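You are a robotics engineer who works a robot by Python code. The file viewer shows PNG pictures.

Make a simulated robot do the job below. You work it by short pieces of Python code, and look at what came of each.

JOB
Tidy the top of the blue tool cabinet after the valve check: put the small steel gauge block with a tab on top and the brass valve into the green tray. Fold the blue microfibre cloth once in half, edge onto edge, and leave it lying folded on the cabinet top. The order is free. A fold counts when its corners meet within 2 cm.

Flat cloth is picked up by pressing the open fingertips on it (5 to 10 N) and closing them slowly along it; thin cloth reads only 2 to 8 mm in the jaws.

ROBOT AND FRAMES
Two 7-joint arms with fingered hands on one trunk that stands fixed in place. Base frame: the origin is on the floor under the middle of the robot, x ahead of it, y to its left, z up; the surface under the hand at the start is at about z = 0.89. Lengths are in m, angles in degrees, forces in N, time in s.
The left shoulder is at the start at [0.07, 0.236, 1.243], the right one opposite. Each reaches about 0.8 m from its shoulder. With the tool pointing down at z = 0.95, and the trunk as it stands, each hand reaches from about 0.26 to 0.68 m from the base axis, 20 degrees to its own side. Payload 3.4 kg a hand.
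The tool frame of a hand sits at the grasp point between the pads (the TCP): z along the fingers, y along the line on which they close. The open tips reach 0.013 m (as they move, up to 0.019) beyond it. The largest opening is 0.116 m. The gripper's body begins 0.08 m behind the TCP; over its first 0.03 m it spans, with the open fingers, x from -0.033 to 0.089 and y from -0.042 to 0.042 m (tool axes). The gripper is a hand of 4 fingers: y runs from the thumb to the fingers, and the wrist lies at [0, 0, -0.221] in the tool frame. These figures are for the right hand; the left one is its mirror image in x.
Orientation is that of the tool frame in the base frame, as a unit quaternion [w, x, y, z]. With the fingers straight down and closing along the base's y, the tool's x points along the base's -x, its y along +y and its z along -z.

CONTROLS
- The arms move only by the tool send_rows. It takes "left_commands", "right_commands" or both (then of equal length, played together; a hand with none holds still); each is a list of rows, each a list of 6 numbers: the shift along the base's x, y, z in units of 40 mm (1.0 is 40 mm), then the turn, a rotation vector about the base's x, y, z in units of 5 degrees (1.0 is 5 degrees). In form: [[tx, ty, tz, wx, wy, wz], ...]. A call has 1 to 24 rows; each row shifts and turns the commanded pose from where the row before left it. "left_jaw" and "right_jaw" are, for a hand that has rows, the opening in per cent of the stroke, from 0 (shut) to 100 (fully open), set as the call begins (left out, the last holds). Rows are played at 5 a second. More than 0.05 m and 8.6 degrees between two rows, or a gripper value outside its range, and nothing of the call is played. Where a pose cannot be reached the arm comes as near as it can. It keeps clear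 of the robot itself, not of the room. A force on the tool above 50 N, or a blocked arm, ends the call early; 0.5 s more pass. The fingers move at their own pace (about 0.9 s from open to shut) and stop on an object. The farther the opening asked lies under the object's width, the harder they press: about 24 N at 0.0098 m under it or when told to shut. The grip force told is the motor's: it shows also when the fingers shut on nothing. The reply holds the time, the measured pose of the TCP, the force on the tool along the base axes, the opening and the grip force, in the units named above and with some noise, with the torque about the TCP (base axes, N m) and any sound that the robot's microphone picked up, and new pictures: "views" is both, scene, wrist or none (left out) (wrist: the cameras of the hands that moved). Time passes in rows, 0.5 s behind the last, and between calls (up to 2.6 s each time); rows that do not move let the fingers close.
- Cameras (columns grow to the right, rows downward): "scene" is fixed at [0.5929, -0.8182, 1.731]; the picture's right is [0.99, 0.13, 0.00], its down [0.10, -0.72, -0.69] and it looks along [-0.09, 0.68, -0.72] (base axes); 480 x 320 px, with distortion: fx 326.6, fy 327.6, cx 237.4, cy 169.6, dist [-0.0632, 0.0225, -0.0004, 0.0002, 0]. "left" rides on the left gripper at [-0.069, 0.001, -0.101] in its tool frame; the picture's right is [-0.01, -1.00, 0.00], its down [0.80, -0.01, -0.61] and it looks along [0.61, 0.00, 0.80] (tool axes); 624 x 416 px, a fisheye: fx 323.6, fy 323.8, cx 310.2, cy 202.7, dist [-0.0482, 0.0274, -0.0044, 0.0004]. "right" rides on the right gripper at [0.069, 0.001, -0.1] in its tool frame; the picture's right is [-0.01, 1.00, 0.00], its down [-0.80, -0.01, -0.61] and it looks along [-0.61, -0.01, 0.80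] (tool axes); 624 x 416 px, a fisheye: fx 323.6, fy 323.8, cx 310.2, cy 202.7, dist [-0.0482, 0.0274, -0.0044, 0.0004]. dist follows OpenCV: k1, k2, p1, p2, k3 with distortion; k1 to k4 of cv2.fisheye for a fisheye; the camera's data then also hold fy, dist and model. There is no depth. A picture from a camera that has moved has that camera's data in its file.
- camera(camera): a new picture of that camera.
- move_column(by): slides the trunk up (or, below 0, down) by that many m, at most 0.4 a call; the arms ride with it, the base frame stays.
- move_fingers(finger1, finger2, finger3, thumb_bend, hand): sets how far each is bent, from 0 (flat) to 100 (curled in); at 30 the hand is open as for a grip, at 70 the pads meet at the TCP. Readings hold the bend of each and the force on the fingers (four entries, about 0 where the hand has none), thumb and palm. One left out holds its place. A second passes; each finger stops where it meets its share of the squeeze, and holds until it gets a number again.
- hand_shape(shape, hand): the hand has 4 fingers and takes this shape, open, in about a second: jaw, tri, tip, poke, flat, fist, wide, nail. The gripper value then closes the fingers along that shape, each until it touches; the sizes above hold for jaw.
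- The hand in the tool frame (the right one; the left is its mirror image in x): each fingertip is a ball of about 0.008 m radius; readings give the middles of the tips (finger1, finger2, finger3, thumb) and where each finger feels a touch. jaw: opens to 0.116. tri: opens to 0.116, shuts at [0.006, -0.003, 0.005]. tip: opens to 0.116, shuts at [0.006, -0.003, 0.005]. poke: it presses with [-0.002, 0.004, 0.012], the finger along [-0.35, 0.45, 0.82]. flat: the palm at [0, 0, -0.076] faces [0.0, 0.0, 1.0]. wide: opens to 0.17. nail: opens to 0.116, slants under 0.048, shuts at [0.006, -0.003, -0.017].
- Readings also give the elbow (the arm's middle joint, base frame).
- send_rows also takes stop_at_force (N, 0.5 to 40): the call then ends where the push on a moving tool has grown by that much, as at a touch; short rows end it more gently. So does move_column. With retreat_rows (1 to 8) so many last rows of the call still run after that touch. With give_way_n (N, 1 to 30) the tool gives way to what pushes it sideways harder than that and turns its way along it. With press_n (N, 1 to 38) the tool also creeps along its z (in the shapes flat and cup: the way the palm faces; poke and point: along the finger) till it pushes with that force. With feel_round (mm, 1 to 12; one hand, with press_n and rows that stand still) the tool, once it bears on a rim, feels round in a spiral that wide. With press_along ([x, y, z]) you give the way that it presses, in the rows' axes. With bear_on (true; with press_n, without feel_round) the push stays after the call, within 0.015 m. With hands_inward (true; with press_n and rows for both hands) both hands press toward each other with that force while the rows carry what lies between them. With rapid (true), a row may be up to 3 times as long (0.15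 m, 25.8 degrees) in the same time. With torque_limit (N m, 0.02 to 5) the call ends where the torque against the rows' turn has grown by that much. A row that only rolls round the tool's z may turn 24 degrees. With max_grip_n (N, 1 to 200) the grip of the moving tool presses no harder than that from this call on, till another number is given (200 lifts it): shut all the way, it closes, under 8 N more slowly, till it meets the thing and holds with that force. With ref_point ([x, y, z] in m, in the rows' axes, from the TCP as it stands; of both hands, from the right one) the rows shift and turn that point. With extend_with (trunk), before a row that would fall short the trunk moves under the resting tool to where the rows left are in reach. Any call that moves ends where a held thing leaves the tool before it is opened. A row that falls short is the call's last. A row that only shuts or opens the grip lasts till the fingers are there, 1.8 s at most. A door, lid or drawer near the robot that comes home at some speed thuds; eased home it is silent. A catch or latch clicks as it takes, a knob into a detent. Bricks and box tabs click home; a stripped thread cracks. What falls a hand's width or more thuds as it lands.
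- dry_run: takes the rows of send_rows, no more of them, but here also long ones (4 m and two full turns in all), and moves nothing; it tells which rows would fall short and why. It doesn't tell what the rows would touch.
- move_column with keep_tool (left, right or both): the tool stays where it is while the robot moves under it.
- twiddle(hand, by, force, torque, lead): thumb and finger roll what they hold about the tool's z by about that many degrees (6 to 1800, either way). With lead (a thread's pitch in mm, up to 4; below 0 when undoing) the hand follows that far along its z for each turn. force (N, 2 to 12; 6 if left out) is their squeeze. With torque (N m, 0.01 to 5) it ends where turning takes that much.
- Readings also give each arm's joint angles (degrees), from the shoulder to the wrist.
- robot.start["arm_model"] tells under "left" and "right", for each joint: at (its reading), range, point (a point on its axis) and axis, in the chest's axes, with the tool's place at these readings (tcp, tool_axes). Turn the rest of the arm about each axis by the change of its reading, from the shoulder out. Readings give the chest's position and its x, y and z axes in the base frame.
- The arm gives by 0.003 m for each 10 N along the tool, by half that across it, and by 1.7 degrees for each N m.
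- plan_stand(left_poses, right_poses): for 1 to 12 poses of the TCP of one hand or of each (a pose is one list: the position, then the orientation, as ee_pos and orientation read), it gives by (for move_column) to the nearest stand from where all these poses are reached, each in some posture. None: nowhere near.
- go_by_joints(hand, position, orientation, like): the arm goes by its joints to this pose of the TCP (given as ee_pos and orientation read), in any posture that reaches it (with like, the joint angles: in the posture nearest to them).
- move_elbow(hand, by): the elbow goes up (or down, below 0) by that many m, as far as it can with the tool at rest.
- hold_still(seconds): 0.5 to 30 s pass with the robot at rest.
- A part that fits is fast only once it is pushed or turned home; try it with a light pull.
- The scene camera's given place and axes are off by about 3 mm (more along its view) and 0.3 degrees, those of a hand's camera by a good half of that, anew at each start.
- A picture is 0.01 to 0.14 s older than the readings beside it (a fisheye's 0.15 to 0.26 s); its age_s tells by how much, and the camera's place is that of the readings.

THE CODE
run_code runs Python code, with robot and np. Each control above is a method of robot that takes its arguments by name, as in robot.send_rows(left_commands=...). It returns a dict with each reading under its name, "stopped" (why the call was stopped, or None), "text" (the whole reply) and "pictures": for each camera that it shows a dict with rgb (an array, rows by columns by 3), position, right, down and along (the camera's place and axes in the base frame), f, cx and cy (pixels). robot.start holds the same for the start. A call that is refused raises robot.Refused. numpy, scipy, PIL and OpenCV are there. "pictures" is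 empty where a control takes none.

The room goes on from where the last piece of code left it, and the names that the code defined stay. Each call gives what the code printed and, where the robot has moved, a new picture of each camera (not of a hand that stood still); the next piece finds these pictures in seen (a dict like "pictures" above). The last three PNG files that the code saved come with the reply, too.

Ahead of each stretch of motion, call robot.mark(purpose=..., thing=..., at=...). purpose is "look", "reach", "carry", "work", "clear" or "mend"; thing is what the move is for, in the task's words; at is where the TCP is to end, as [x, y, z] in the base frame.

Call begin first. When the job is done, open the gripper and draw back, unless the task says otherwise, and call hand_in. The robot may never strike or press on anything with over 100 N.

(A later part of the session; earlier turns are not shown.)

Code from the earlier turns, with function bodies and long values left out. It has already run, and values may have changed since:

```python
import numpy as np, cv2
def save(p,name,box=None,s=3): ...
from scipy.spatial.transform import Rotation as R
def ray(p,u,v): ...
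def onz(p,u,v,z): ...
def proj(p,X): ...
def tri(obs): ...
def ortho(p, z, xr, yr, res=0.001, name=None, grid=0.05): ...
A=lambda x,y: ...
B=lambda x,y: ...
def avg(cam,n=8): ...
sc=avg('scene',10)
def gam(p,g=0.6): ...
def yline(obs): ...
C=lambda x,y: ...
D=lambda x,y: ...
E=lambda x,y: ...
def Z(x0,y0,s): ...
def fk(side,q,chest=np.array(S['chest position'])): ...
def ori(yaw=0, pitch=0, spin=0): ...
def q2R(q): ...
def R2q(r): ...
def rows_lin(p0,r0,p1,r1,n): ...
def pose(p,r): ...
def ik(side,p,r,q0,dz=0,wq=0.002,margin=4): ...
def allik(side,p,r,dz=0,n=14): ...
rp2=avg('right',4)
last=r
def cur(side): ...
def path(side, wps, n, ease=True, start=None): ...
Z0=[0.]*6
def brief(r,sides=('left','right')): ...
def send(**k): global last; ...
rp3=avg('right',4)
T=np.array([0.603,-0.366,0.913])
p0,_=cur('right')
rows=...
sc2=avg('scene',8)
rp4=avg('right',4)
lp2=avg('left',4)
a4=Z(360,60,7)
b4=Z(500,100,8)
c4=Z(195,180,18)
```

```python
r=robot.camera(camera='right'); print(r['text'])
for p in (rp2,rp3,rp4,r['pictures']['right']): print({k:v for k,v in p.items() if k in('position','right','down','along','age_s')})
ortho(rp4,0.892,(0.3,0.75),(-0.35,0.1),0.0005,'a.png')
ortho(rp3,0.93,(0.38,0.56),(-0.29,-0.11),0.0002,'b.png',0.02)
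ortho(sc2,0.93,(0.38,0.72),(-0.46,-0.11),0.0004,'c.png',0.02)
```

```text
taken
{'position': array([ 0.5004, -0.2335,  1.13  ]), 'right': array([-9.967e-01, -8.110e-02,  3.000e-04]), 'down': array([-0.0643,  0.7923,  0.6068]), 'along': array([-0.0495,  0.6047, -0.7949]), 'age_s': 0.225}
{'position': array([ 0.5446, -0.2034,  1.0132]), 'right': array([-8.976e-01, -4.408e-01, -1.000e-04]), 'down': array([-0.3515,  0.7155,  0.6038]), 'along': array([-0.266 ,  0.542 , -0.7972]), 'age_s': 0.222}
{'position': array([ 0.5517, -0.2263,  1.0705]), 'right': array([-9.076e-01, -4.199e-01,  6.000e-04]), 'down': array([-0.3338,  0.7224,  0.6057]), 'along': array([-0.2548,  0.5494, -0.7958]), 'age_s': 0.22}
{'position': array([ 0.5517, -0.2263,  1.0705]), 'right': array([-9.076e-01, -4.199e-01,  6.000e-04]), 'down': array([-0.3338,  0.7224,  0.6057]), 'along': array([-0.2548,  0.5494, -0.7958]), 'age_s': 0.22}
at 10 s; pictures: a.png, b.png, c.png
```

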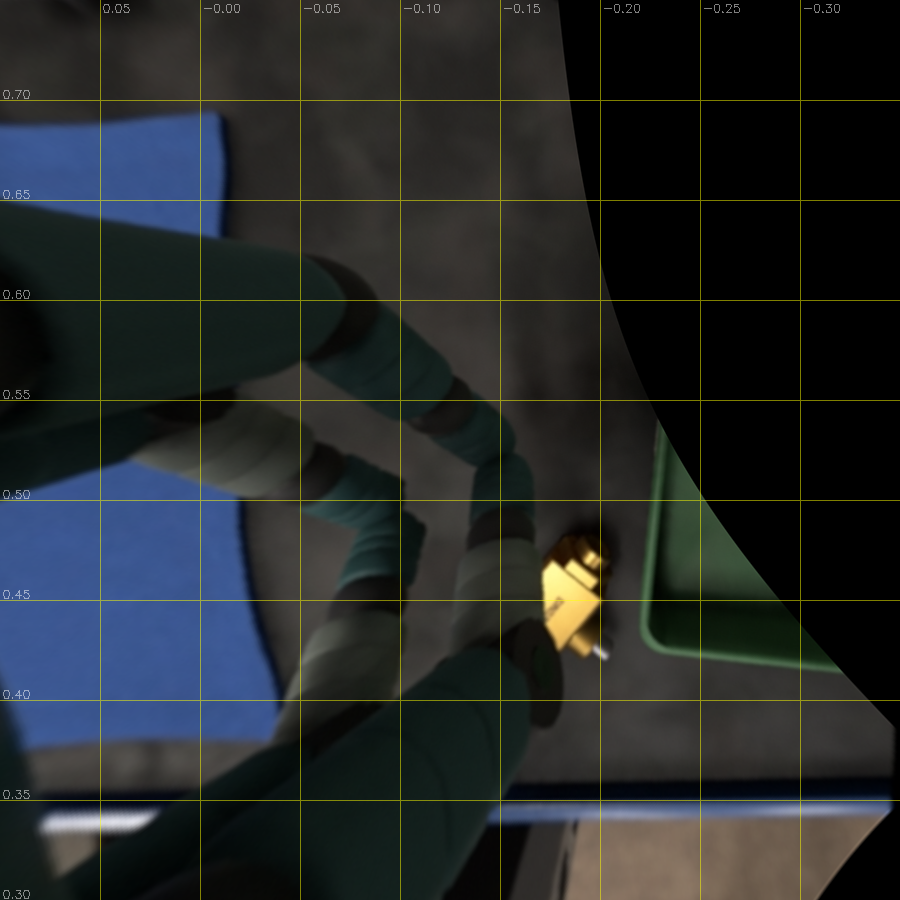

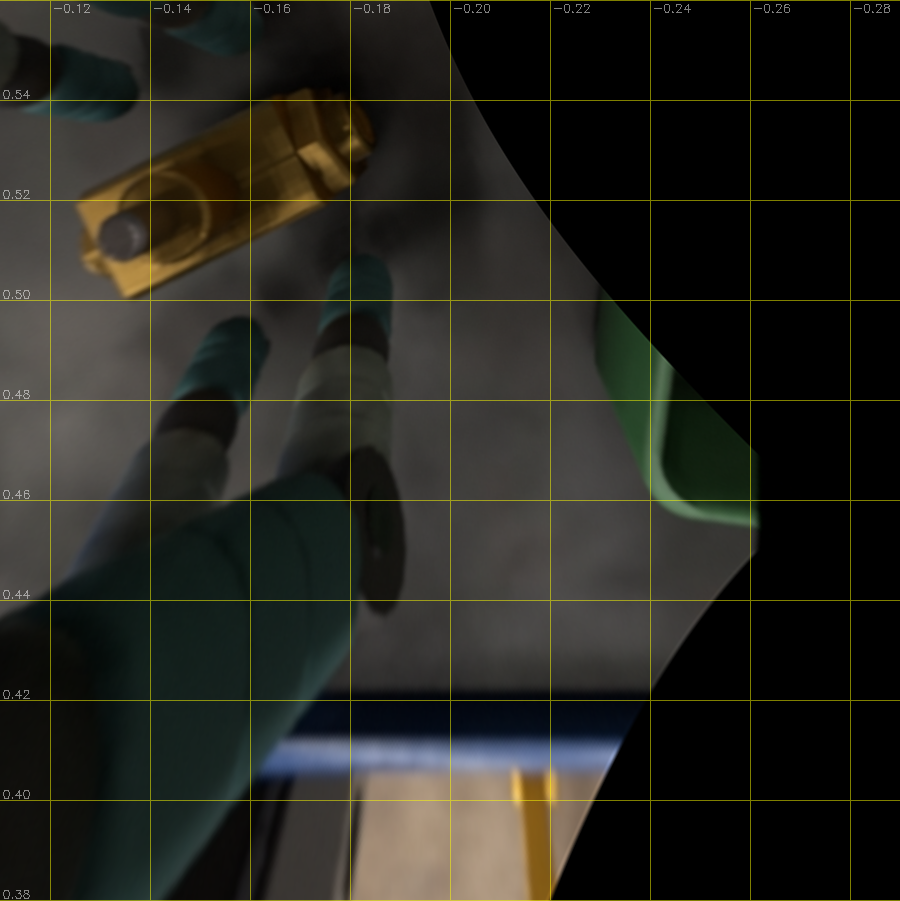

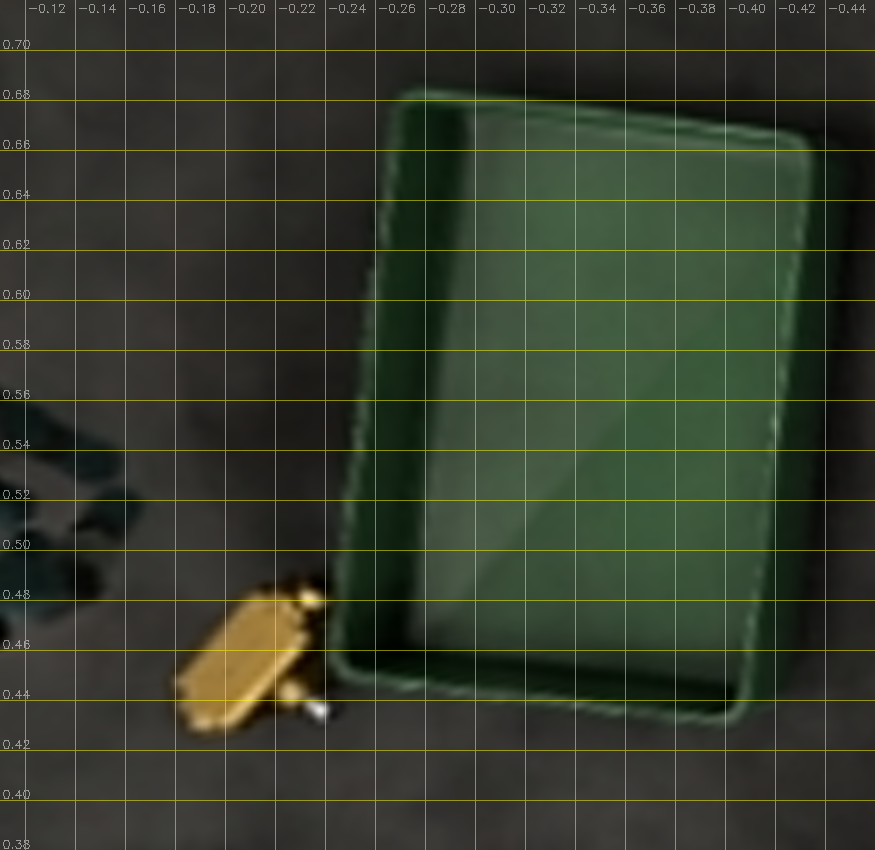

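```python
camT=dict(rp3); camT['position']=np.array([0.069,0.001,-0.1]); Rt=q2R([0.001,0.851,-0.525,0.0]).as_matrix()
for k in('right','down','along'): camT[k]=Rt.T@rp3[k]
def onx(p,u,v,x):
    o,d=ray(p,u,v); return (o+d*(x-o[0])/d[0]).round(4)
print('gap .059: tip,dip,pip',[onx(camT,*B(*p),0.019) for p in ((418,262),(362,308),(235,405),(285,650))])
print('   other side',[onx(camT,*B(*p),0.019) for p in ((808,262),(862,308),(1000,400),(930,650))])
print('   rear',[onx(camT,*B(*p),-0.019) for p in ((452,420),(405,470),(783,415),(830,470))])
print('shut',[onx(camT,*p,0.019) for p in ((286,130),(246,155),(165,190),(320,130),(356,155),(450,185))])
print('open',[onx(camT,*B(*p),0.019) for p in ((285,275),(270,308),(225,410),(945,270),(960,305),(1015,390))])
```

```text
gap .059: tip,dip,pip [array([ 0.019 , -0.0398,  0.0133]), array([ 0.019 , -0.0453, -0.0051]), array([ 0.019 , -0.0574, -0.0333]), array([ 0.019 , -0.0318, -0.0726])]
   other side [array([0.019 , 0.0366, 0.0116]), array([ 0.019 ,  0.0418, -0.0067]), array([ 0.019 ,  0.0565, -0.0332]), array([ 0.019 ,  0.0295, -0.0723])]
   rear [array([-0.019 , -0.038 ,  0.0111]), array([-0.019 , -0.0449, -0.0057]), array([-0.019 ,  0.0365,  0.0122]), array([-0.019 ,  0.0431, -0.0063])]
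shut [array([ 0.019 , -0.0087,  0.011 ]), array([ 0.019 , -0.0207, -0.0081]), array([ 0.019 , -0.0425, -0.0275]), array([0.019 , 0.004 , 0.0107]), array([ 0.019 ,  0.0152, -0.0088]), array([ 0.019 ,  0.0419, -0.0258])]
open [array([ 0.019 , -0.0704,  0.0122]), array([ 0.019 , -0.0665, -0.0026]), array([ 0.019 , -0.0588, -0.0346]), array([0.019 , 0.0675, 0.0117]), array([ 0.019 ,  0.0635, -0.0037]), array([ 0.019 ,  0.0609, -0.0307])]
at 10 s; pictures: none, as the robot has not moved
```

```python
V=np.array([0.4577,-0.1925,0.909])
RV=ori(141)*R.from_euler('y',10,degrees=True)
robot.mark(purpose='mend',thing='brass valve',at=list(map(float,V)))
pre=V-0.05*RV.as_matrix()[:,2]
rows=path('right',[(1,pre,RV)],6)
print(robot.dry_run(right_commands=rows)['text'])
send(right_commands=rows+[Z0],right_jaw=39)
rp5=avg('right',4)
save(gam(rp5,0.7),'a.png',None,2)
ortho(gam(rp5,0.7),0.917,(0.38,0.56),(-0.29,-0.11),0.0002,'b.png',0.02)
```

```text
every row is in reach
right fingertips at the last pose, as now bent (base frame): [[0.46, -0.206, 0.958], [0.43, -0.183, 0.951], [0.442, -0.169, 0.951], [0.472, -0.192, 0.957]]
t 12.1 stopped None
right pos [0.4512, -0.1863, 0.9573] q [0.028, 0.939, -0.333, 0.084] F [-0.6, 0.4, -0.1] gap 0.0441 grip 0.1 ff [0.0, 0.0, 0.0, 0.0, 0.1, 0.1] 
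   j [93.8, 48.0, -107.1, 114.5, -103.8, 78.6, 17.9] el [0.271, -0.4186, 1.2537] 
   tips [[0.019, 0.03, 0.0049], [-0.0193, 0.0313, 0.0048], [-0.019, -0.0311, 0.005], [0.0189, -0.0305, 0.0046]]
["right joints allow a turn about the tool's z of: [160.0, -190.0]", 'chest position: [0.0038, 0.0002, 1.2481]']
at 12 s; pictures: scene, right, a.png, b.png
```

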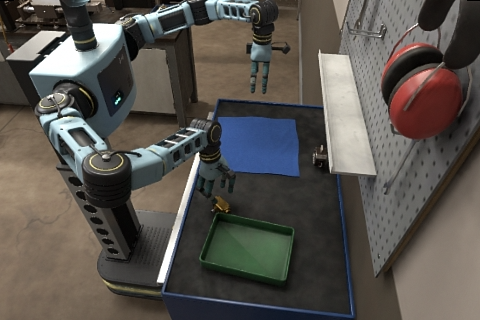

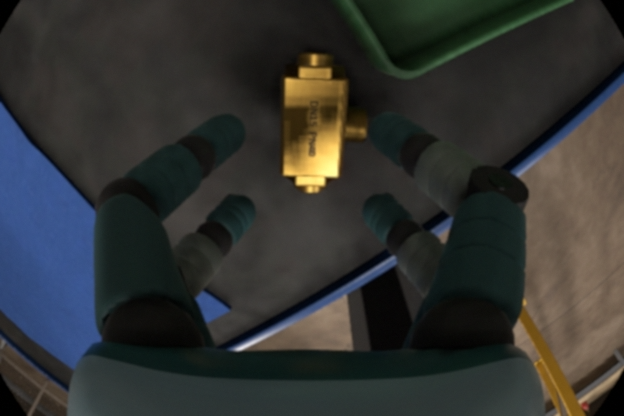

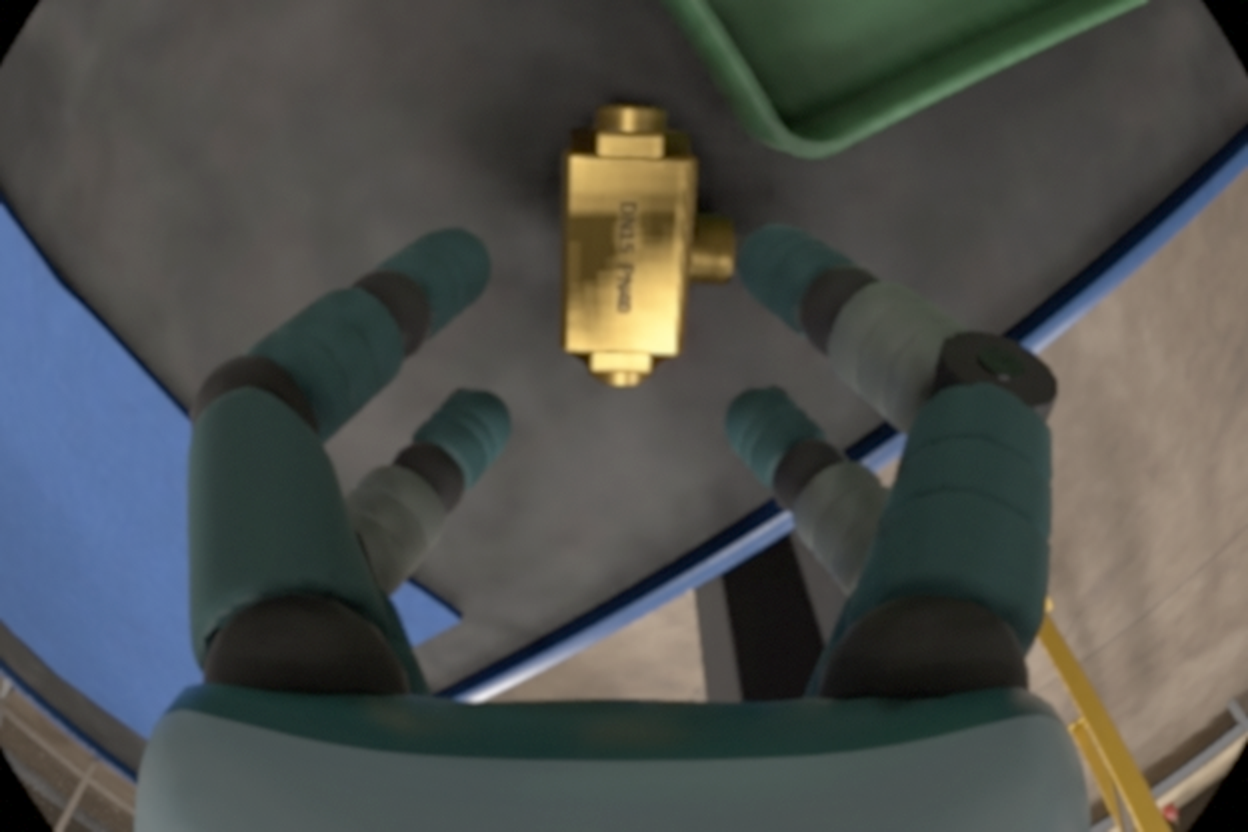

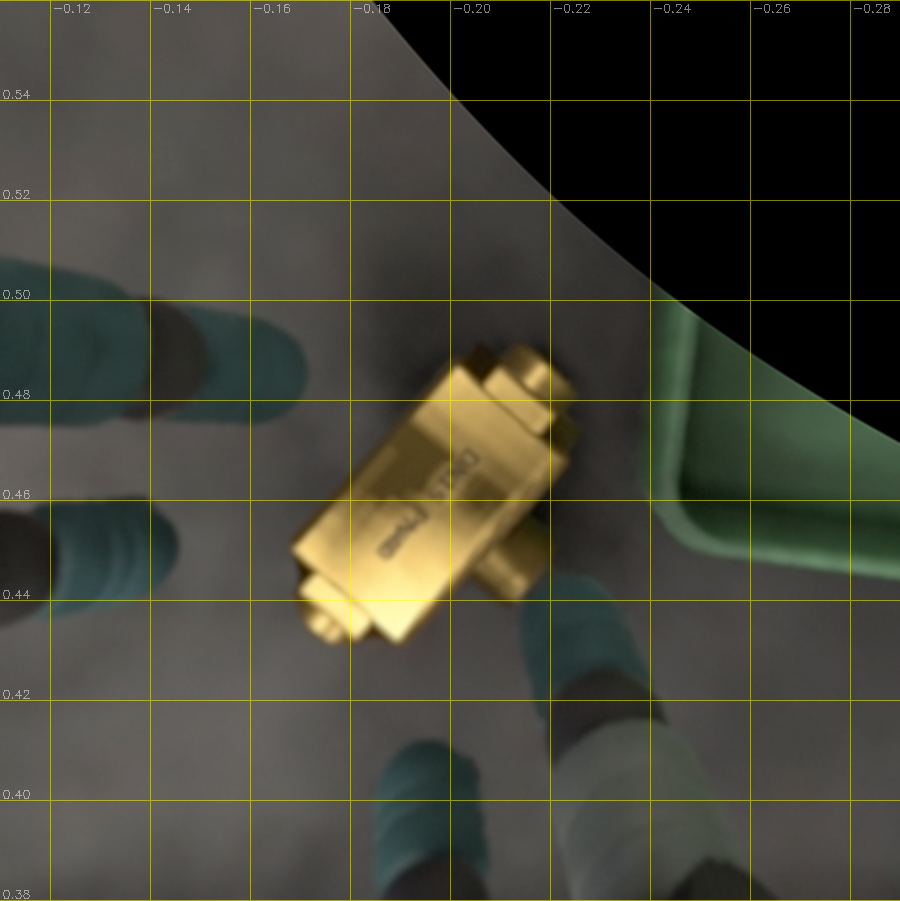

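```python
V=np.array([0.4583,-0.1955,0.9092])
RV=ori(138)*R.from_euler('y',10,degrees=True)
rows=path('right',[(0.4,V-0.03*RV.as_matrix()[:,2],RV),(1,V,RV)],6)
send(right_commands=rows,stop_at_force=5)
assert last['stopped'] is None
send(right_commands=[Z0],right_jaw=0,max_grip_n=8,views='wrist')
save(gam(last['pictures']['right'],0.7),'a.png',None,2)
```

```text
t 14.7 stopped None
right pos [0.4569, -0.1968, 0.9094] q [0.032, 0.93, -0.357, 0.079] F [-0.4, 0.0, -0.2] gap 0.0441 grip 0.1 ff [0.3, 0.1, 0.0, 0.0, 0.0, 0.0] 
   j [88.4, 46.7, -109.4, 109.5, -108.2, 74.0, 19.4] el [0.2783, -0.4193, 1.2313] 
   tips [[0.019, 0.03, 0.0049], [-0.0193, 0.0313, 0.0048], [-0.019, -0.0311, 0.005], [0.0189, -0.0305, 0.0046]]
["right joints allow a turn about the tool's z of: [160.0, -190.0]", 'chest position: [0.0028, 0.001, 1.248]']
t 16.0 stopped None
right pos [0.457, -0.197, 0.909] q [0.032, 0.93, -0.357, 0.079] F [-0.7, -0.4, 0.0] gap 0.0305 grip 7.8 ff [5.1, 5.4, 5.4, 0.0, 5.0, 0.1] 
   j [88.3, 46.7, -109.5, 109.5, -108.2, 74.0, 19.4] el [0.2783, -0.4193, 1.2313] 
   tips [[0.0189, 0.0215, 0.0039], [-0.0195, 0.0209, 0.0035], [-0.0191, -0.0218, 0.0039], [0.0186, -0.0222, 0.0041]]
["right joints allow a turn about the tool's z of: [160.0, -190.0]", 'chest position: [0.003, 0.0009, 1.2479]']
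at 16 s; pictures: scene, right, a.png
```

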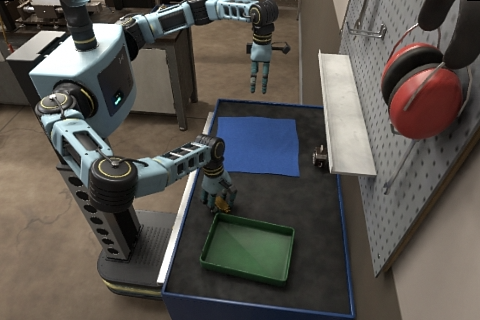

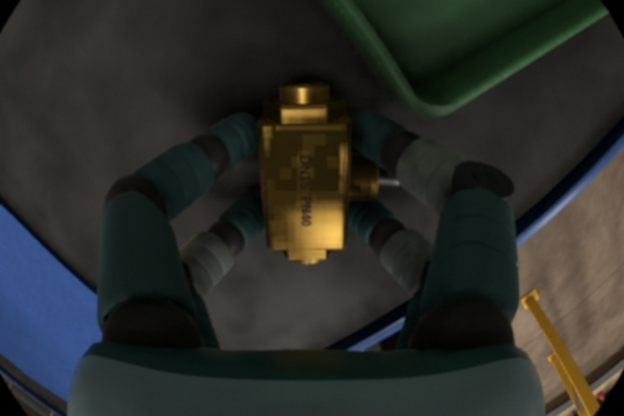

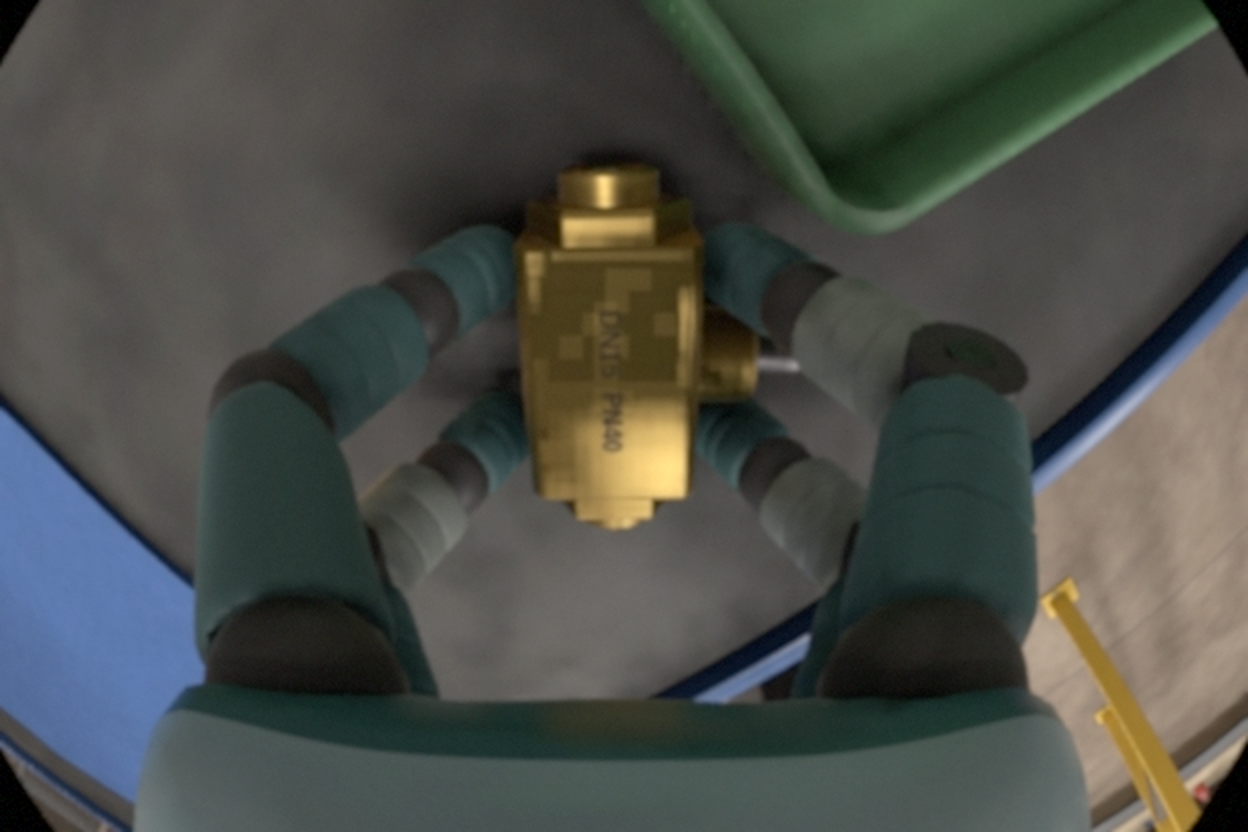

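```python
robot.mark(purpose='carry',thing='brass valve',at=[0.60,-0.362,0.912])
send(right_commands=[[0,0,0.08,0,0,0],[0,0,0.15,0,0,0],[0,0,0.15,0,0,0],Z0,Z0],views='wrist')
save(gam(last['pictures']['right'],0.7),'a.png',None,2)
```

```text
t 17.2 stopped None
right pos [0.4578, -0.1966, 0.9251] q [0.031, 0.93, -0.357, 0.079] F [0.7, -0.5, -5.0] gap 0.0299 grip 7.5 ff [6.2, 6.7, 6.4, 0.0, 6.5, 0.0] 
   j [92.2, 47.2, -110.3, 111.1, -105.4, 75.0, 19.3] el [0.2758, -0.4185, 1.2439] 
   tips [[0.0189, 0.0215, 0.0039], [-0.0195, 0.0209, 0.0035], [-0.0191, -0.0218, 0.0039], [0.0186, -0.0222, 0.0041]]
["right joints allow a turn about the tool's z of: [160.0, -190.0]", 'chest position: [0.0054, -0.0003, 1.244]']
at 17 s; pictures: scene, right, a.png
```

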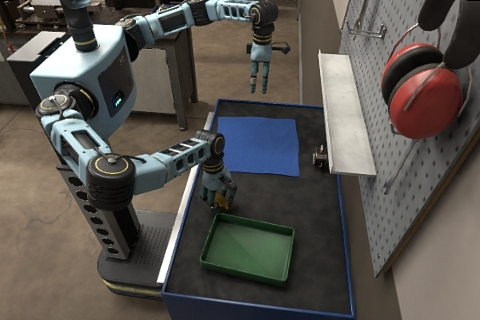

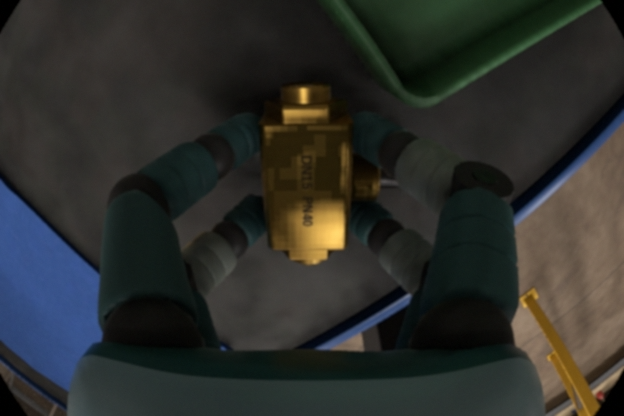

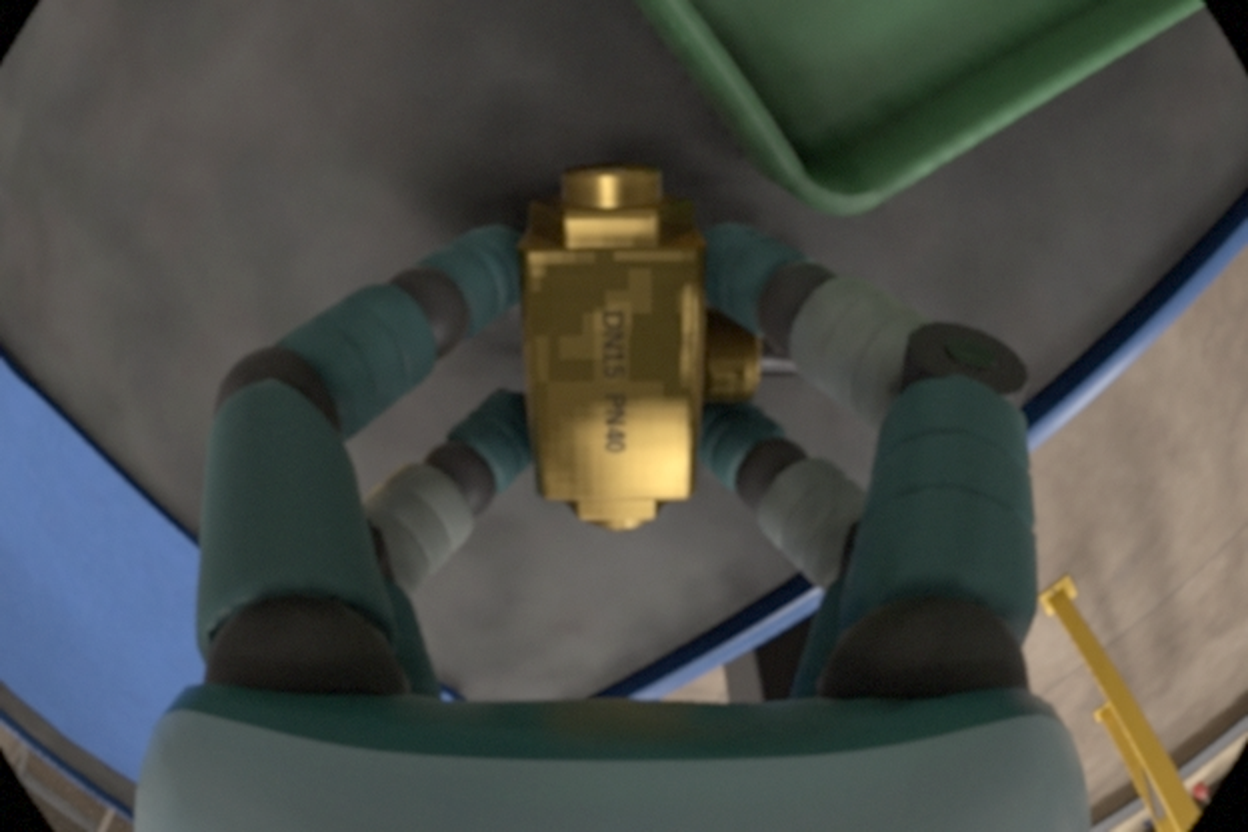

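```python
T=np.array([0.603,-0.362,0.912])
RT=ori(128)*R.from_euler('y',10,degrees=True)
p0,r0=cur('right')
rows=path('right',[(0.22,[0.461,-0.199,0.966],RV),(0.5,[0.525,-0.275,0.975],ori(133)*R.from_euler('y',10,degrees=True)),(0.8,T+[-0.008,0.008,0.042],RT),(1,T+[0,0,0.010],RT)],20)
print(robot.dry_run(right_commands=rows)['text'])
send(right_commands=rows,max_grip_n=9)
if last['stopped'] is None:
    send(right_commands=[[0,0,-0.06,0,0,0]]*7,stop_at_force=3.5)
```

```text
every row is in reach
right fingertips at the last pose, as now bent (base frame): [[0.598, -0.39, 0.922], [0.575, -0.361, 0.915], [0.609, -0.334, 0.915], [0.632, -0.364, 0.922]]
t 22.2 stopped None
right pos [0.6041, -0.3613, 0.9237] q [0.04, 0.896, -0.435, 0.081] F [0.3, -0.4, -3.7] gap 0.0297 grip 9.0 ff [7.4, 7.8, 7.2, 0.1, 7.7, 0.0] 
   j [87.2, 42.5, -105.9, 62.8, -94.1, 70.0, -15.3] el [0.292, -0.4006, 1.23] 
   tips [[0.0189, 0.0215, 0.0039], [-0.0195, 0.0209, 0.0035], [-0.0191, -0.0218, 0.0039], [0.0186, -0.0222, 0.0041]]
["right joints allow a turn about the tool's z of: [190.0, -150.0]", 'chest position: [0.0035, -0.0012, 1.2455]']
t 23.9 stopped stopped in row 6 (right hand): the force on the tool changed by as much as was asked; the commanded pose now lies on the row's line, as far along as the tool got
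right pos [0.6014, -0.3604, 0.9133] q [0.041, 0.896, -0.435, 0.081] F [0.4, -1.0, -2.0] gap 0.0296 grip 9.7 ff [7.4, 8.5, 7.6, 0.0, 7.9, 0.0] 
   j [86.3, 42.3, -106.0, 62.4, -94.3, 69.2, -15.1] el [0.2911, -0.3989, 1.2221] 
   tips [[0.0189, 0.0215, 0.0039], [-0.0195, 0.0209, 0.0035], [-0.0191, -0.0218, 0.0039], [0.0186, -0.0222, 0.0041]]
["right joints allow a turn about the tool's z of: [190.0, -150.0]", 'chest position: [0.0032, -0.001, 1.2455]', "stopped in row 6 (right hand): the force on the tool changed by as much as was asked; the commanded pose now lies on the row's line, as far along as the tool got"]
at 24 s; pictures: scene, right
```

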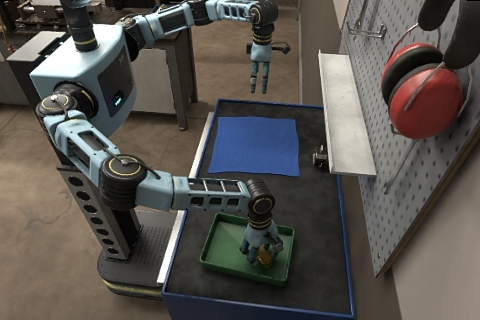

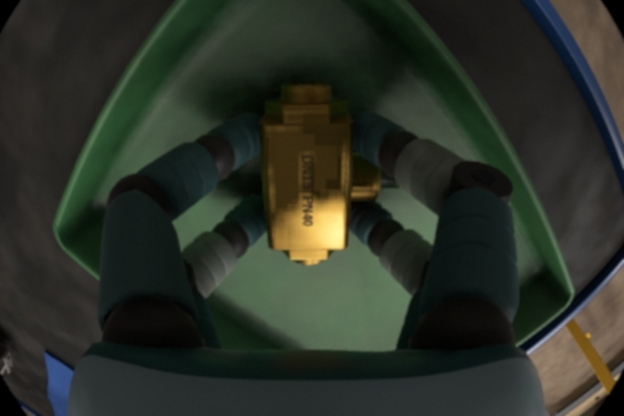

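```python
park=np.array([0.47,-0.47,1.17])
robot.mark(purpose='clear',thing='brass valve',at=list(map(float,park)))
send(right_commands=[Z0],right_jaw=40)
p0,r0=cur('right')
rows=path('right',[(0.25,p0-0.05*r0.as_matrix()[:,2],r0),(1,park,ori(90))],12)
print(robot.dry_run(right_commands=rows)['text'])
send(right_commands=rows)
for dz in (-0.12,-0.16,-0.2):
  for yaw in (-60,-70):
    for pitch in (50,55):
        print(dz,yaw,pitch,ik('left',np.array([0.51,-0.325,0.92]),ori(yaw,pitch),[90,-10,-95,50,-115,45,-40],dz))
```

```text
t 24.9 stopped None
right pos [0.6018, -0.3599, 0.9134] q [0.04, 0.896, -0.435, 0.081] F [-0.3, 0.3, -0.1] gap 0.0472 grip 0.0 ff [0.0, 0.0, 0.0, 0.0, 0.0, 0.0] 
   j [86.2, 42.2, -106.0, 62.2, -94.3, 69.2, -15.2] el [0.2901, -0.3989, 1.2235] 
   tips [[0.0191, 0.0313, 0.0044], [-0.0183, 0.0308, 0.0034], [-0.0187, -0.0315, 0.0039], [0.0188, -0.0311, 0.004]]
["right joints allow a turn about the tool's z of: [190.0, -150.0]", 'chest position: [0.0043, -0.0003, 1.2455]']
every row is in reach
right fingertips at the last pose, as now bent (base frame): [[0.439, -0.491, 1.166], [0.439, -0.453, 1.166], [0.501, -0.453, 1.166], [0.501, -0.491, 1.166]]
t 28.0 stopped None
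right pos [0.4692, -0.4713, 1.1702] q [0.001, -0.706, 0.708, 0.0] F [0.2, -0.2, 0.9] gap 0.0474 grip 0.0 ff [0.0, 0.0, 0.0, 0.0, 0.0, 0.0] 
   j [113.4, 70.7, -93.7, 78.7, -85.9, 109.3, 8.6] el [0.1772, -0.4833, 1.2907] 
   tips [[0.0191, 0.0313, 0.0044], [-0.0183, 0.0308, 0.0034], [-0.0187, -0.0315, 0.0039], [0.0188, -0.0311, 0.004]]
["right joints allow a turn about the tool's z of: [160.0, -180.0]", 'chest position: [0.0036, -0.0005, 1.2451]']
-0.12 -60 50 (array([  79.8,  -19. ,  -90. ,   56.1, -118.7,   38.4,  -65.3]), 0.0083, 1.5, array([0.318, 0.12 , 1.077]))
-0.12 -60 55 (array([  78. ,  -19. ,  -90.3,   56.3, -124.2,   34.8,  -61.9]), 0.001, 0.2, array([0.317, 0.12 , 1.07 ]))
-0.12 -70 50 (array([ 80.5, -19. , -90. ,  51.1, -99.8,  35.5, -89. ]), 0.0074, 1.4, array([0.319, 0.12 , 1.08 ]))
-0.12 -70 55 (array([  78.5,  -19. ,  -89.6,   50.5, -100.7,   31.3,  -90.3]), 0.0, 0.0, array([0.317, 0.12 , 1.072]))
-0.16 -60 50 (array([  86.2,  -19. ,  -90. ,   57. , -112.5,   40.4,  -65.2]), 0.007, 1.4, array([0.322, 0.12 , 1.065]))
-0.16 -60 55 (array([  88.8,  -19. ,  -95.8,   57.8, -113.3,   33.6,  -58.8]), 0.0, 0.0, array([0.322, 0.12 , 1.074]))
-0.16 -70 50 (array([ 86.5, -19. , -90. ,  51.9, -94.7,  37.8, -88.3]), 0.006, 1.2, array([0.322, 0.12 , 1.067]))
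-0.16 -70 55 (array([  82.6,  -18.3,  -86.9,   52.8, -100.1,   35.1,  -88.4]), 0.0, 0.0, array([0.322, 0.123, 1.051]))
-0.2 -60 50 (array([  92.7,  -19. ,  -90. ,   57.1, -105.7,   41.9,  -65.9]), 0.0068, 1.4, array([0.322, 0.12 , 1.053]))
-0.2 -60 55 (array([  92.2,  -18.6,  -91.6,   58.3, -110. ,   37.6,  -61.5]), 0.0, 0.0, array([0.323, 0.121, 1.05 ]))
-0.2 -70 50 (array([ 92.6, -19. , -89.9,  51.9, -89. ,  39.7, -88.4]), 0.0058, 1.2, array([0.322, 0.12 , 1.053]))
-0.2 -70 55 (array([ 86.4, -18.2, -83.4,  53.4, -98.9,  39.1, -88.1]), 0.0, 0.0, array([0.323, 0.123, 1.029]))
at 28 s; pictures: scene, right
```

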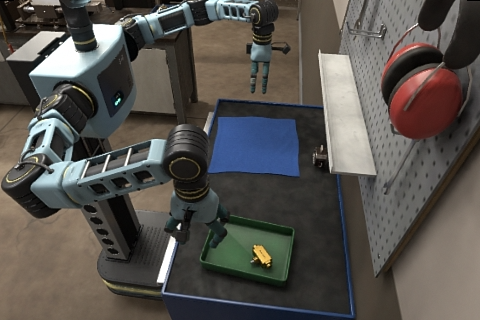

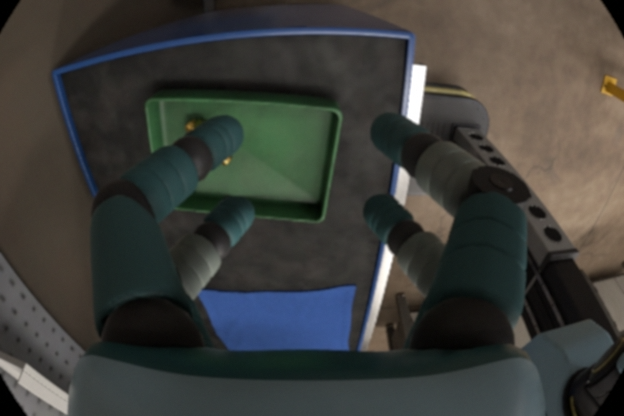

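```python
g=Z(35,225,12)
for nm,a_,b_ in (('tab top -y',(208,745),(540,400)),('tab top +y',(322,908),(540,302)),('tab base -y',(295,620),(520,452)),('cham top near',(375,590),(432,490)),('cham top far',(150,545),(632,492)),('cham low near',(388,440),(422,578)),('cham low far',(165,398),(625,582)),('top +y near',(530,835),(420,348)),('bottom near',(545,185),(388,712))):
    print(nm,tri([(rp2,*g(*a_)),(sc,*E(*b_))]))
```

```text
tab top -y (array([0.7664, 0.0213, 0.9807]), [0.0013, 0.0013])
tab top +y (array([0.7677, 0.0477, 0.9798]), [0.0011, 0.0011])
tab base -y (array([0.7663, 0.0242, 0.964 ]), [0.0026, 0.0026])
cham top near (array([0.7511, 0.016 , 0.9625]), [0.0014, 0.0014])
cham top far (array([0.7852, 0.0186, 0.9629]), [0.0023, 0.0023])
cham low near (array([0.751 , 0.0065, 0.9514]), [0.001, 0.001])
cham low far (array([0.7857, 0.0097, 0.9508]), [0.0018, 0.0018])
top +y near (array([0.7502, 0.0519, 0.963 ]), [0.0012, 0.0012])
bottom near (array([0.7508, 0.0066, 0.9176]), [0.0017, 0.0017])
at 28 s; pictures: none, as the robot has not moved
```

```python
G=np.array([0.765,0.035,0.933]); RG=ori(0,55)
robot.mark(purpose='reach',thing='steel gauge block',at=list(map(float,G)))
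last=robot.move_column(by=-0.16); brief(last)
pre=G-0.085*RG.as_matrix()[:,2]
rows=path('left',[(1,pre,RG)],10)
print(robot.dry_run(left_commands=rows+rows_lin(pre,RG,G,RG,3))['text'])
```

```text
t 30.8 stopped None
left pos [0.5417, 0.1754, 0.9839] q [-0.001, 0.0, 1.0, 0.001] F [-0.8, 0.8, -0.7] gap 0.116 grip 0.1 ff [0.0, 0.0, 0.0, 0.1, 0.0, 0.0] 
   j [102.0, 33.8, -86.3, 77.4, -82.4, 102.2, -45.4] el [0.3078, 0.3672, 1.1373] 
   tips [[-0.0192, 0.0656, 0.0048], [0.0192, 0.0667, 0.0052], [0.0187, -0.0657, 0.0046], [-0.0184, -0.0655, 0.0048]]
right pos [0.4687, -0.4725, 1.0117] q [0.001, -0.706, 0.708, 0.0] F [0.2, -0.1, -0.4] gap 0.0474 grip 0.1 ff [0.0, 0.0, 0.1, 0.0, 0.0, 0.1] 
   j [116.6, 70.4, -97.9, 78.4, -84.7, 108.5, 8.4] el [0.179, -0.4839, 1.1332] 
   tips [[0.0191, 0.0313, 0.0044], [-0.0183, 0.0308, 0.0034], [-0.0187, -0.0315, 0.0039], [0.0188, -0.0311, 0.004]]
['chest position: [0.0024, -0.0012, 1.0861]']
every row is in reach
left fingertips at the last pose, as now bent (base frame): [[0.778, 0.102, 0.945], [0.756, 0.102, 0.913], [0.756, -0.03, 0.913], [0.778, -0.03, 0.945]]
at 31 s; pictures: scene, right, left
```

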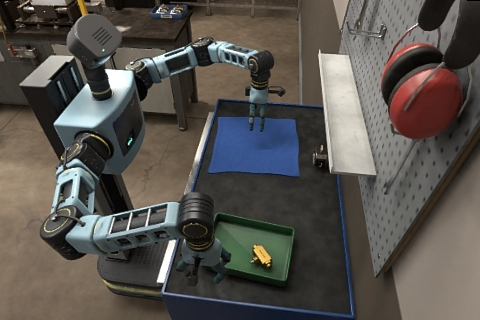

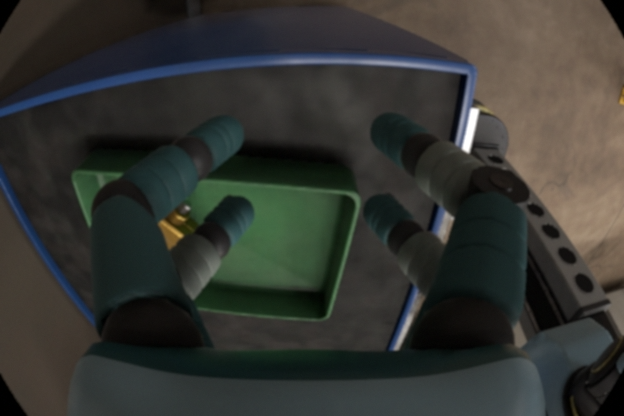

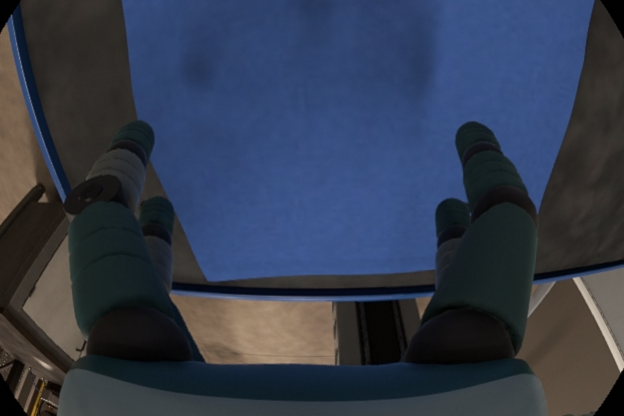

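```python
lp3=avg('left',3)
send(left_commands=rows+[Z0],left_jaw=82)
lp4=avg('left',4)
save(gam(lp4,0.7),'a.png',None,2)
save(gam(lp4,0.6),'b.png',(220,0,400,180),6)
```

```text
t 33.9 stopped None
left pos [0.6948, 0.0366, 0.9804] q [0.459, 0.001, 0.888, 0.001] F [-0.1, 0.0, 0.5] gap 0.0937 grip 0.0 ff [0.0, 0.0, 0.0, 0.1, 0.0, 0.0] 
   j [98.0, 17.1, -96.7, 78.8, -133.8, 65.1, -15.4] el [0.3399, 0.2874, 1.1181] 
   tips [[-0.0195, 0.0547, 0.0036], [0.0188, 0.0546, 0.0035], [0.0193, -0.0554, 0.0034], [-0.0191, -0.055, 0.0046]]
["left joints allow a turn about the tool's z of: [170.0, -210.0]", 'chest position: [0.004, -0.0027, 1.0848]']
at 34 s; pictures: scene, left, a.png, b.png
```

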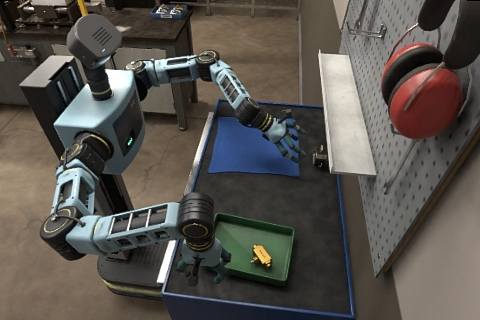

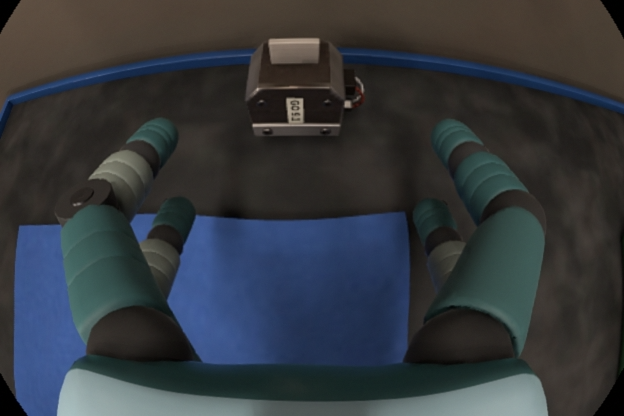

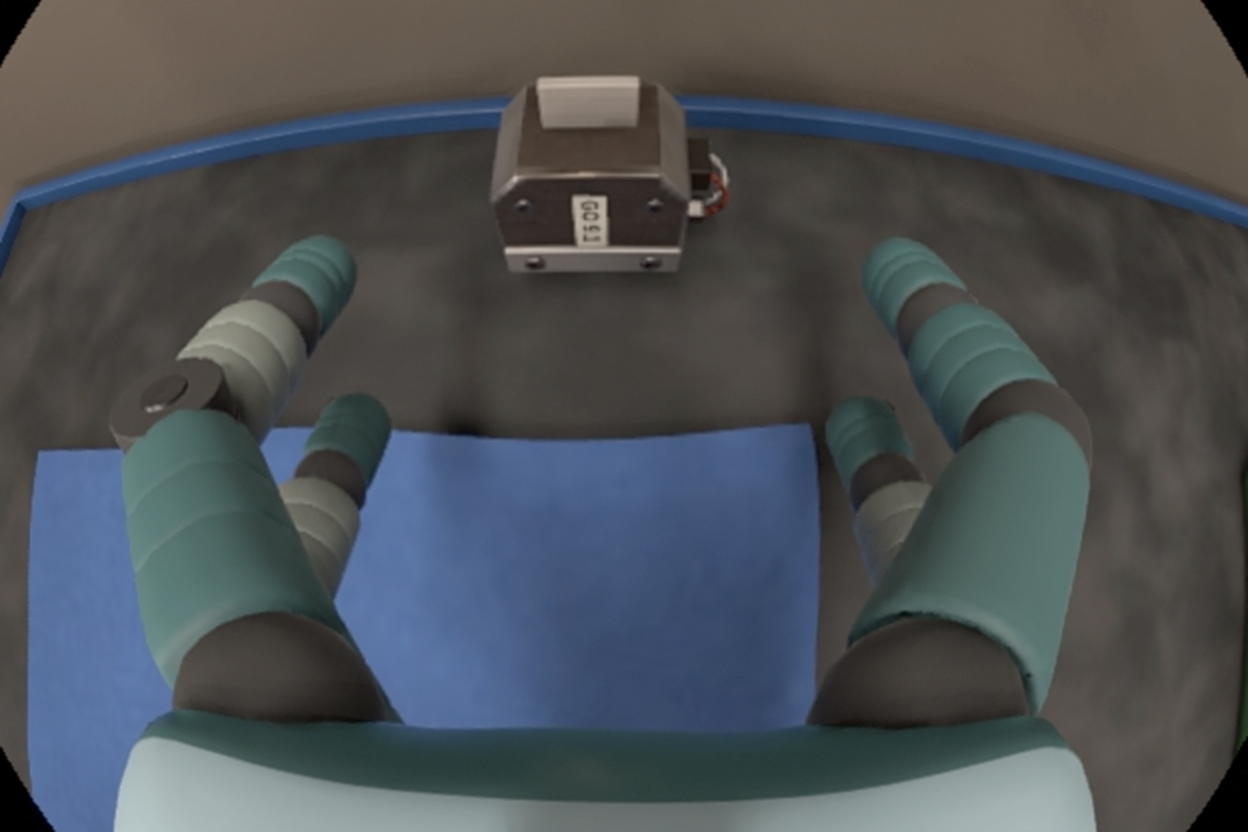

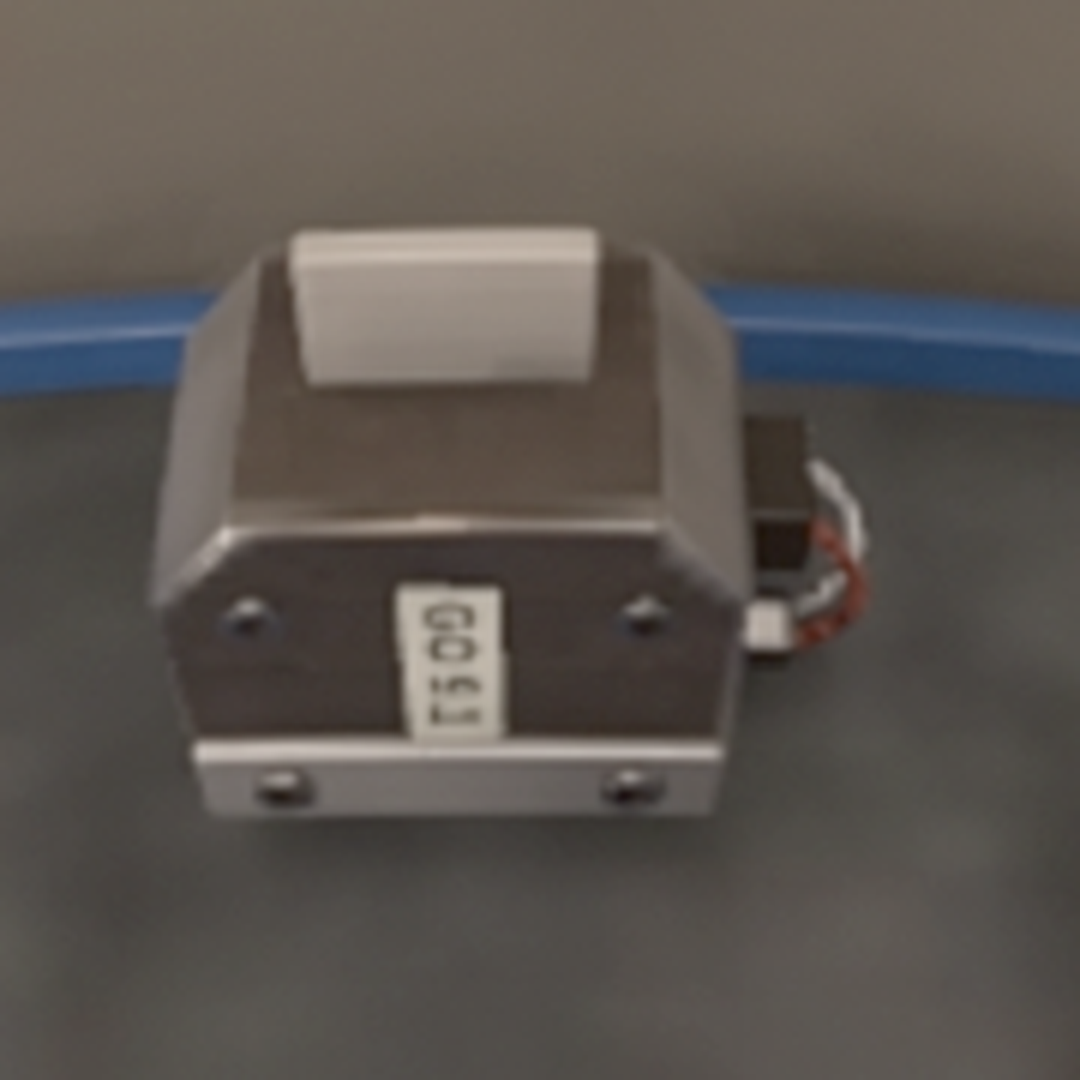

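```python
h=Z(220,0,6)
for nm,l_,a_,b_ in (('tab top -y',(596,240),(208,745),(540,400)),('tab top +y',(294,245),(322,908),(540,302)),('cham top near',(660,525),(375,590),(432,490)),('cham top far',(650,245),(150,545),(632,492)),('cham low near',(745,600),(388,440),(422,578)),('cham low far',(738,325),(165,398),(625,582)),('top +y near',(228,530),(530,835),(420,348))):
    print(nm,tri([(lp4,*h(*l_)),(rp2,*g(*a_)),(sc,*E(*b_))]),tri([(lp4,*h(*l_)),(sc,*E(*b_))]))
print('base',onz(lp4,*h(210,815),0.89),onz(lp4,*h(715,812),0.89))
print('base in scene',onz(sc,*E(388,712),0.89),onz(sc,*E(590,725),0.89))
print('white plug',tri([(lp4,*h(768,625)),(rp2,*g(388,195))]))
print('conn top near',tri([(lp4,*h(808,515)),(rp2,*g(325,400))]),'far',tri([(lp4,*h(805,418)),(rp2,*g(190,375))]))
print('cloth far corners',onz(lp4,*B(810,424),0.892),onz(lp4,*B(38,451),0.892))
```

```text
tab top -y (array([0.7717, 0.0294, 0.9769]), [0.0044, 0.0033, 0.0044]) (array([0.7699, 0.0306, 0.9782]), [0.004, 0.004])
tab top +y (array([0.7721, 0.0551, 0.9767]), [0.004, 0.0029, 0.0038]) (array([0.7706, 0.0559, 0.9779]), [0.0036, 0.0036])
cham top near (array([0.7561, 0.024 , 0.9577]), [0.0033, 0.0032, 0.004]) (array([0.7545, 0.0253, 0.9587]), [0.0031, 0.0031])
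cham top far (array([0.7893, 0.0244, 0.9601]), [0.0036, 0.0037, 0.0035]) (array([0.7875, 0.0255, 0.9625]), [0.0028, 0.0028])
cham low near (array([0.7565, 0.0152, 0.9456]), [0.0035, 0.0031, 0.0043]) (array([0.7551, 0.0166, 0.9461]), [0.0035, 0.0035])
cham low far (array([0.7899, 0.0151, 0.9481]), [0.0036, 0.0031, 0.0034]) (array([0.7884, 0.0161, 0.9501]), [0.0029, 0.0029])
top +y near (array([0.7553, 0.0614, 0.9579]), [0.0038, 0.0033, 0.0042]) (array([0.7538, 0.0625, 0.9587]), [0.0036, 0.0036])
base [0.7669178  0.07699431 0.89      ] [0.76747904 0.01560349 0.89      ]
base in scene [0.75621959 0.03705526 0.89      ] [0.79257821 0.03869137 0.89      ]
white plug (array([0.7774, 0.0114, 0.9158]), [0.0002, 0.0002])
conn top near (array([0.7696, 0.0113, 0.9441]), [0.0016, 0.0016]) far (array([0.7852, 0.0098, 0.9448]), [0.0009, 0.0009])
cloth far corners [ 0.70934156 -0.02791392  0.892     ] [0.69072485 0.30730907 0.892     ]
at 34 s; pictures: none, as the robot has not moved
```

```python
print(tri([(lp4,*h(715,812)),(sc,*E(388,712))]),tri([(lp4,*h(715,812)),(rp2,*g(545,185))]))
sc3=avg('scene',24); lp4=avg('left',12)
def boost(p,box,s,name,hi=90):
    im=np.clip(p['rgb'].astype(float)/hi,0,1)**0.8*255
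    q=dict(p); q['rgb']=im.astype(np.uint8); save(q,name,box,s)
boost(sc3,(295,130,345,180),20,'a.png',70)
boost(rp2,(30,205,110,305),10,'b.png',80)
boost(rp4,(0,200,70,300),10,'c.png',80)
```

```text
(array([0.7538, 0.0173, 0.9107]), [0.0018, 0.0018]) (array([0.7603, 0.0164, 0.9062]), [0.0018, 0.0018])
at 34 s; pictures: a.png, b.png, c.png
```

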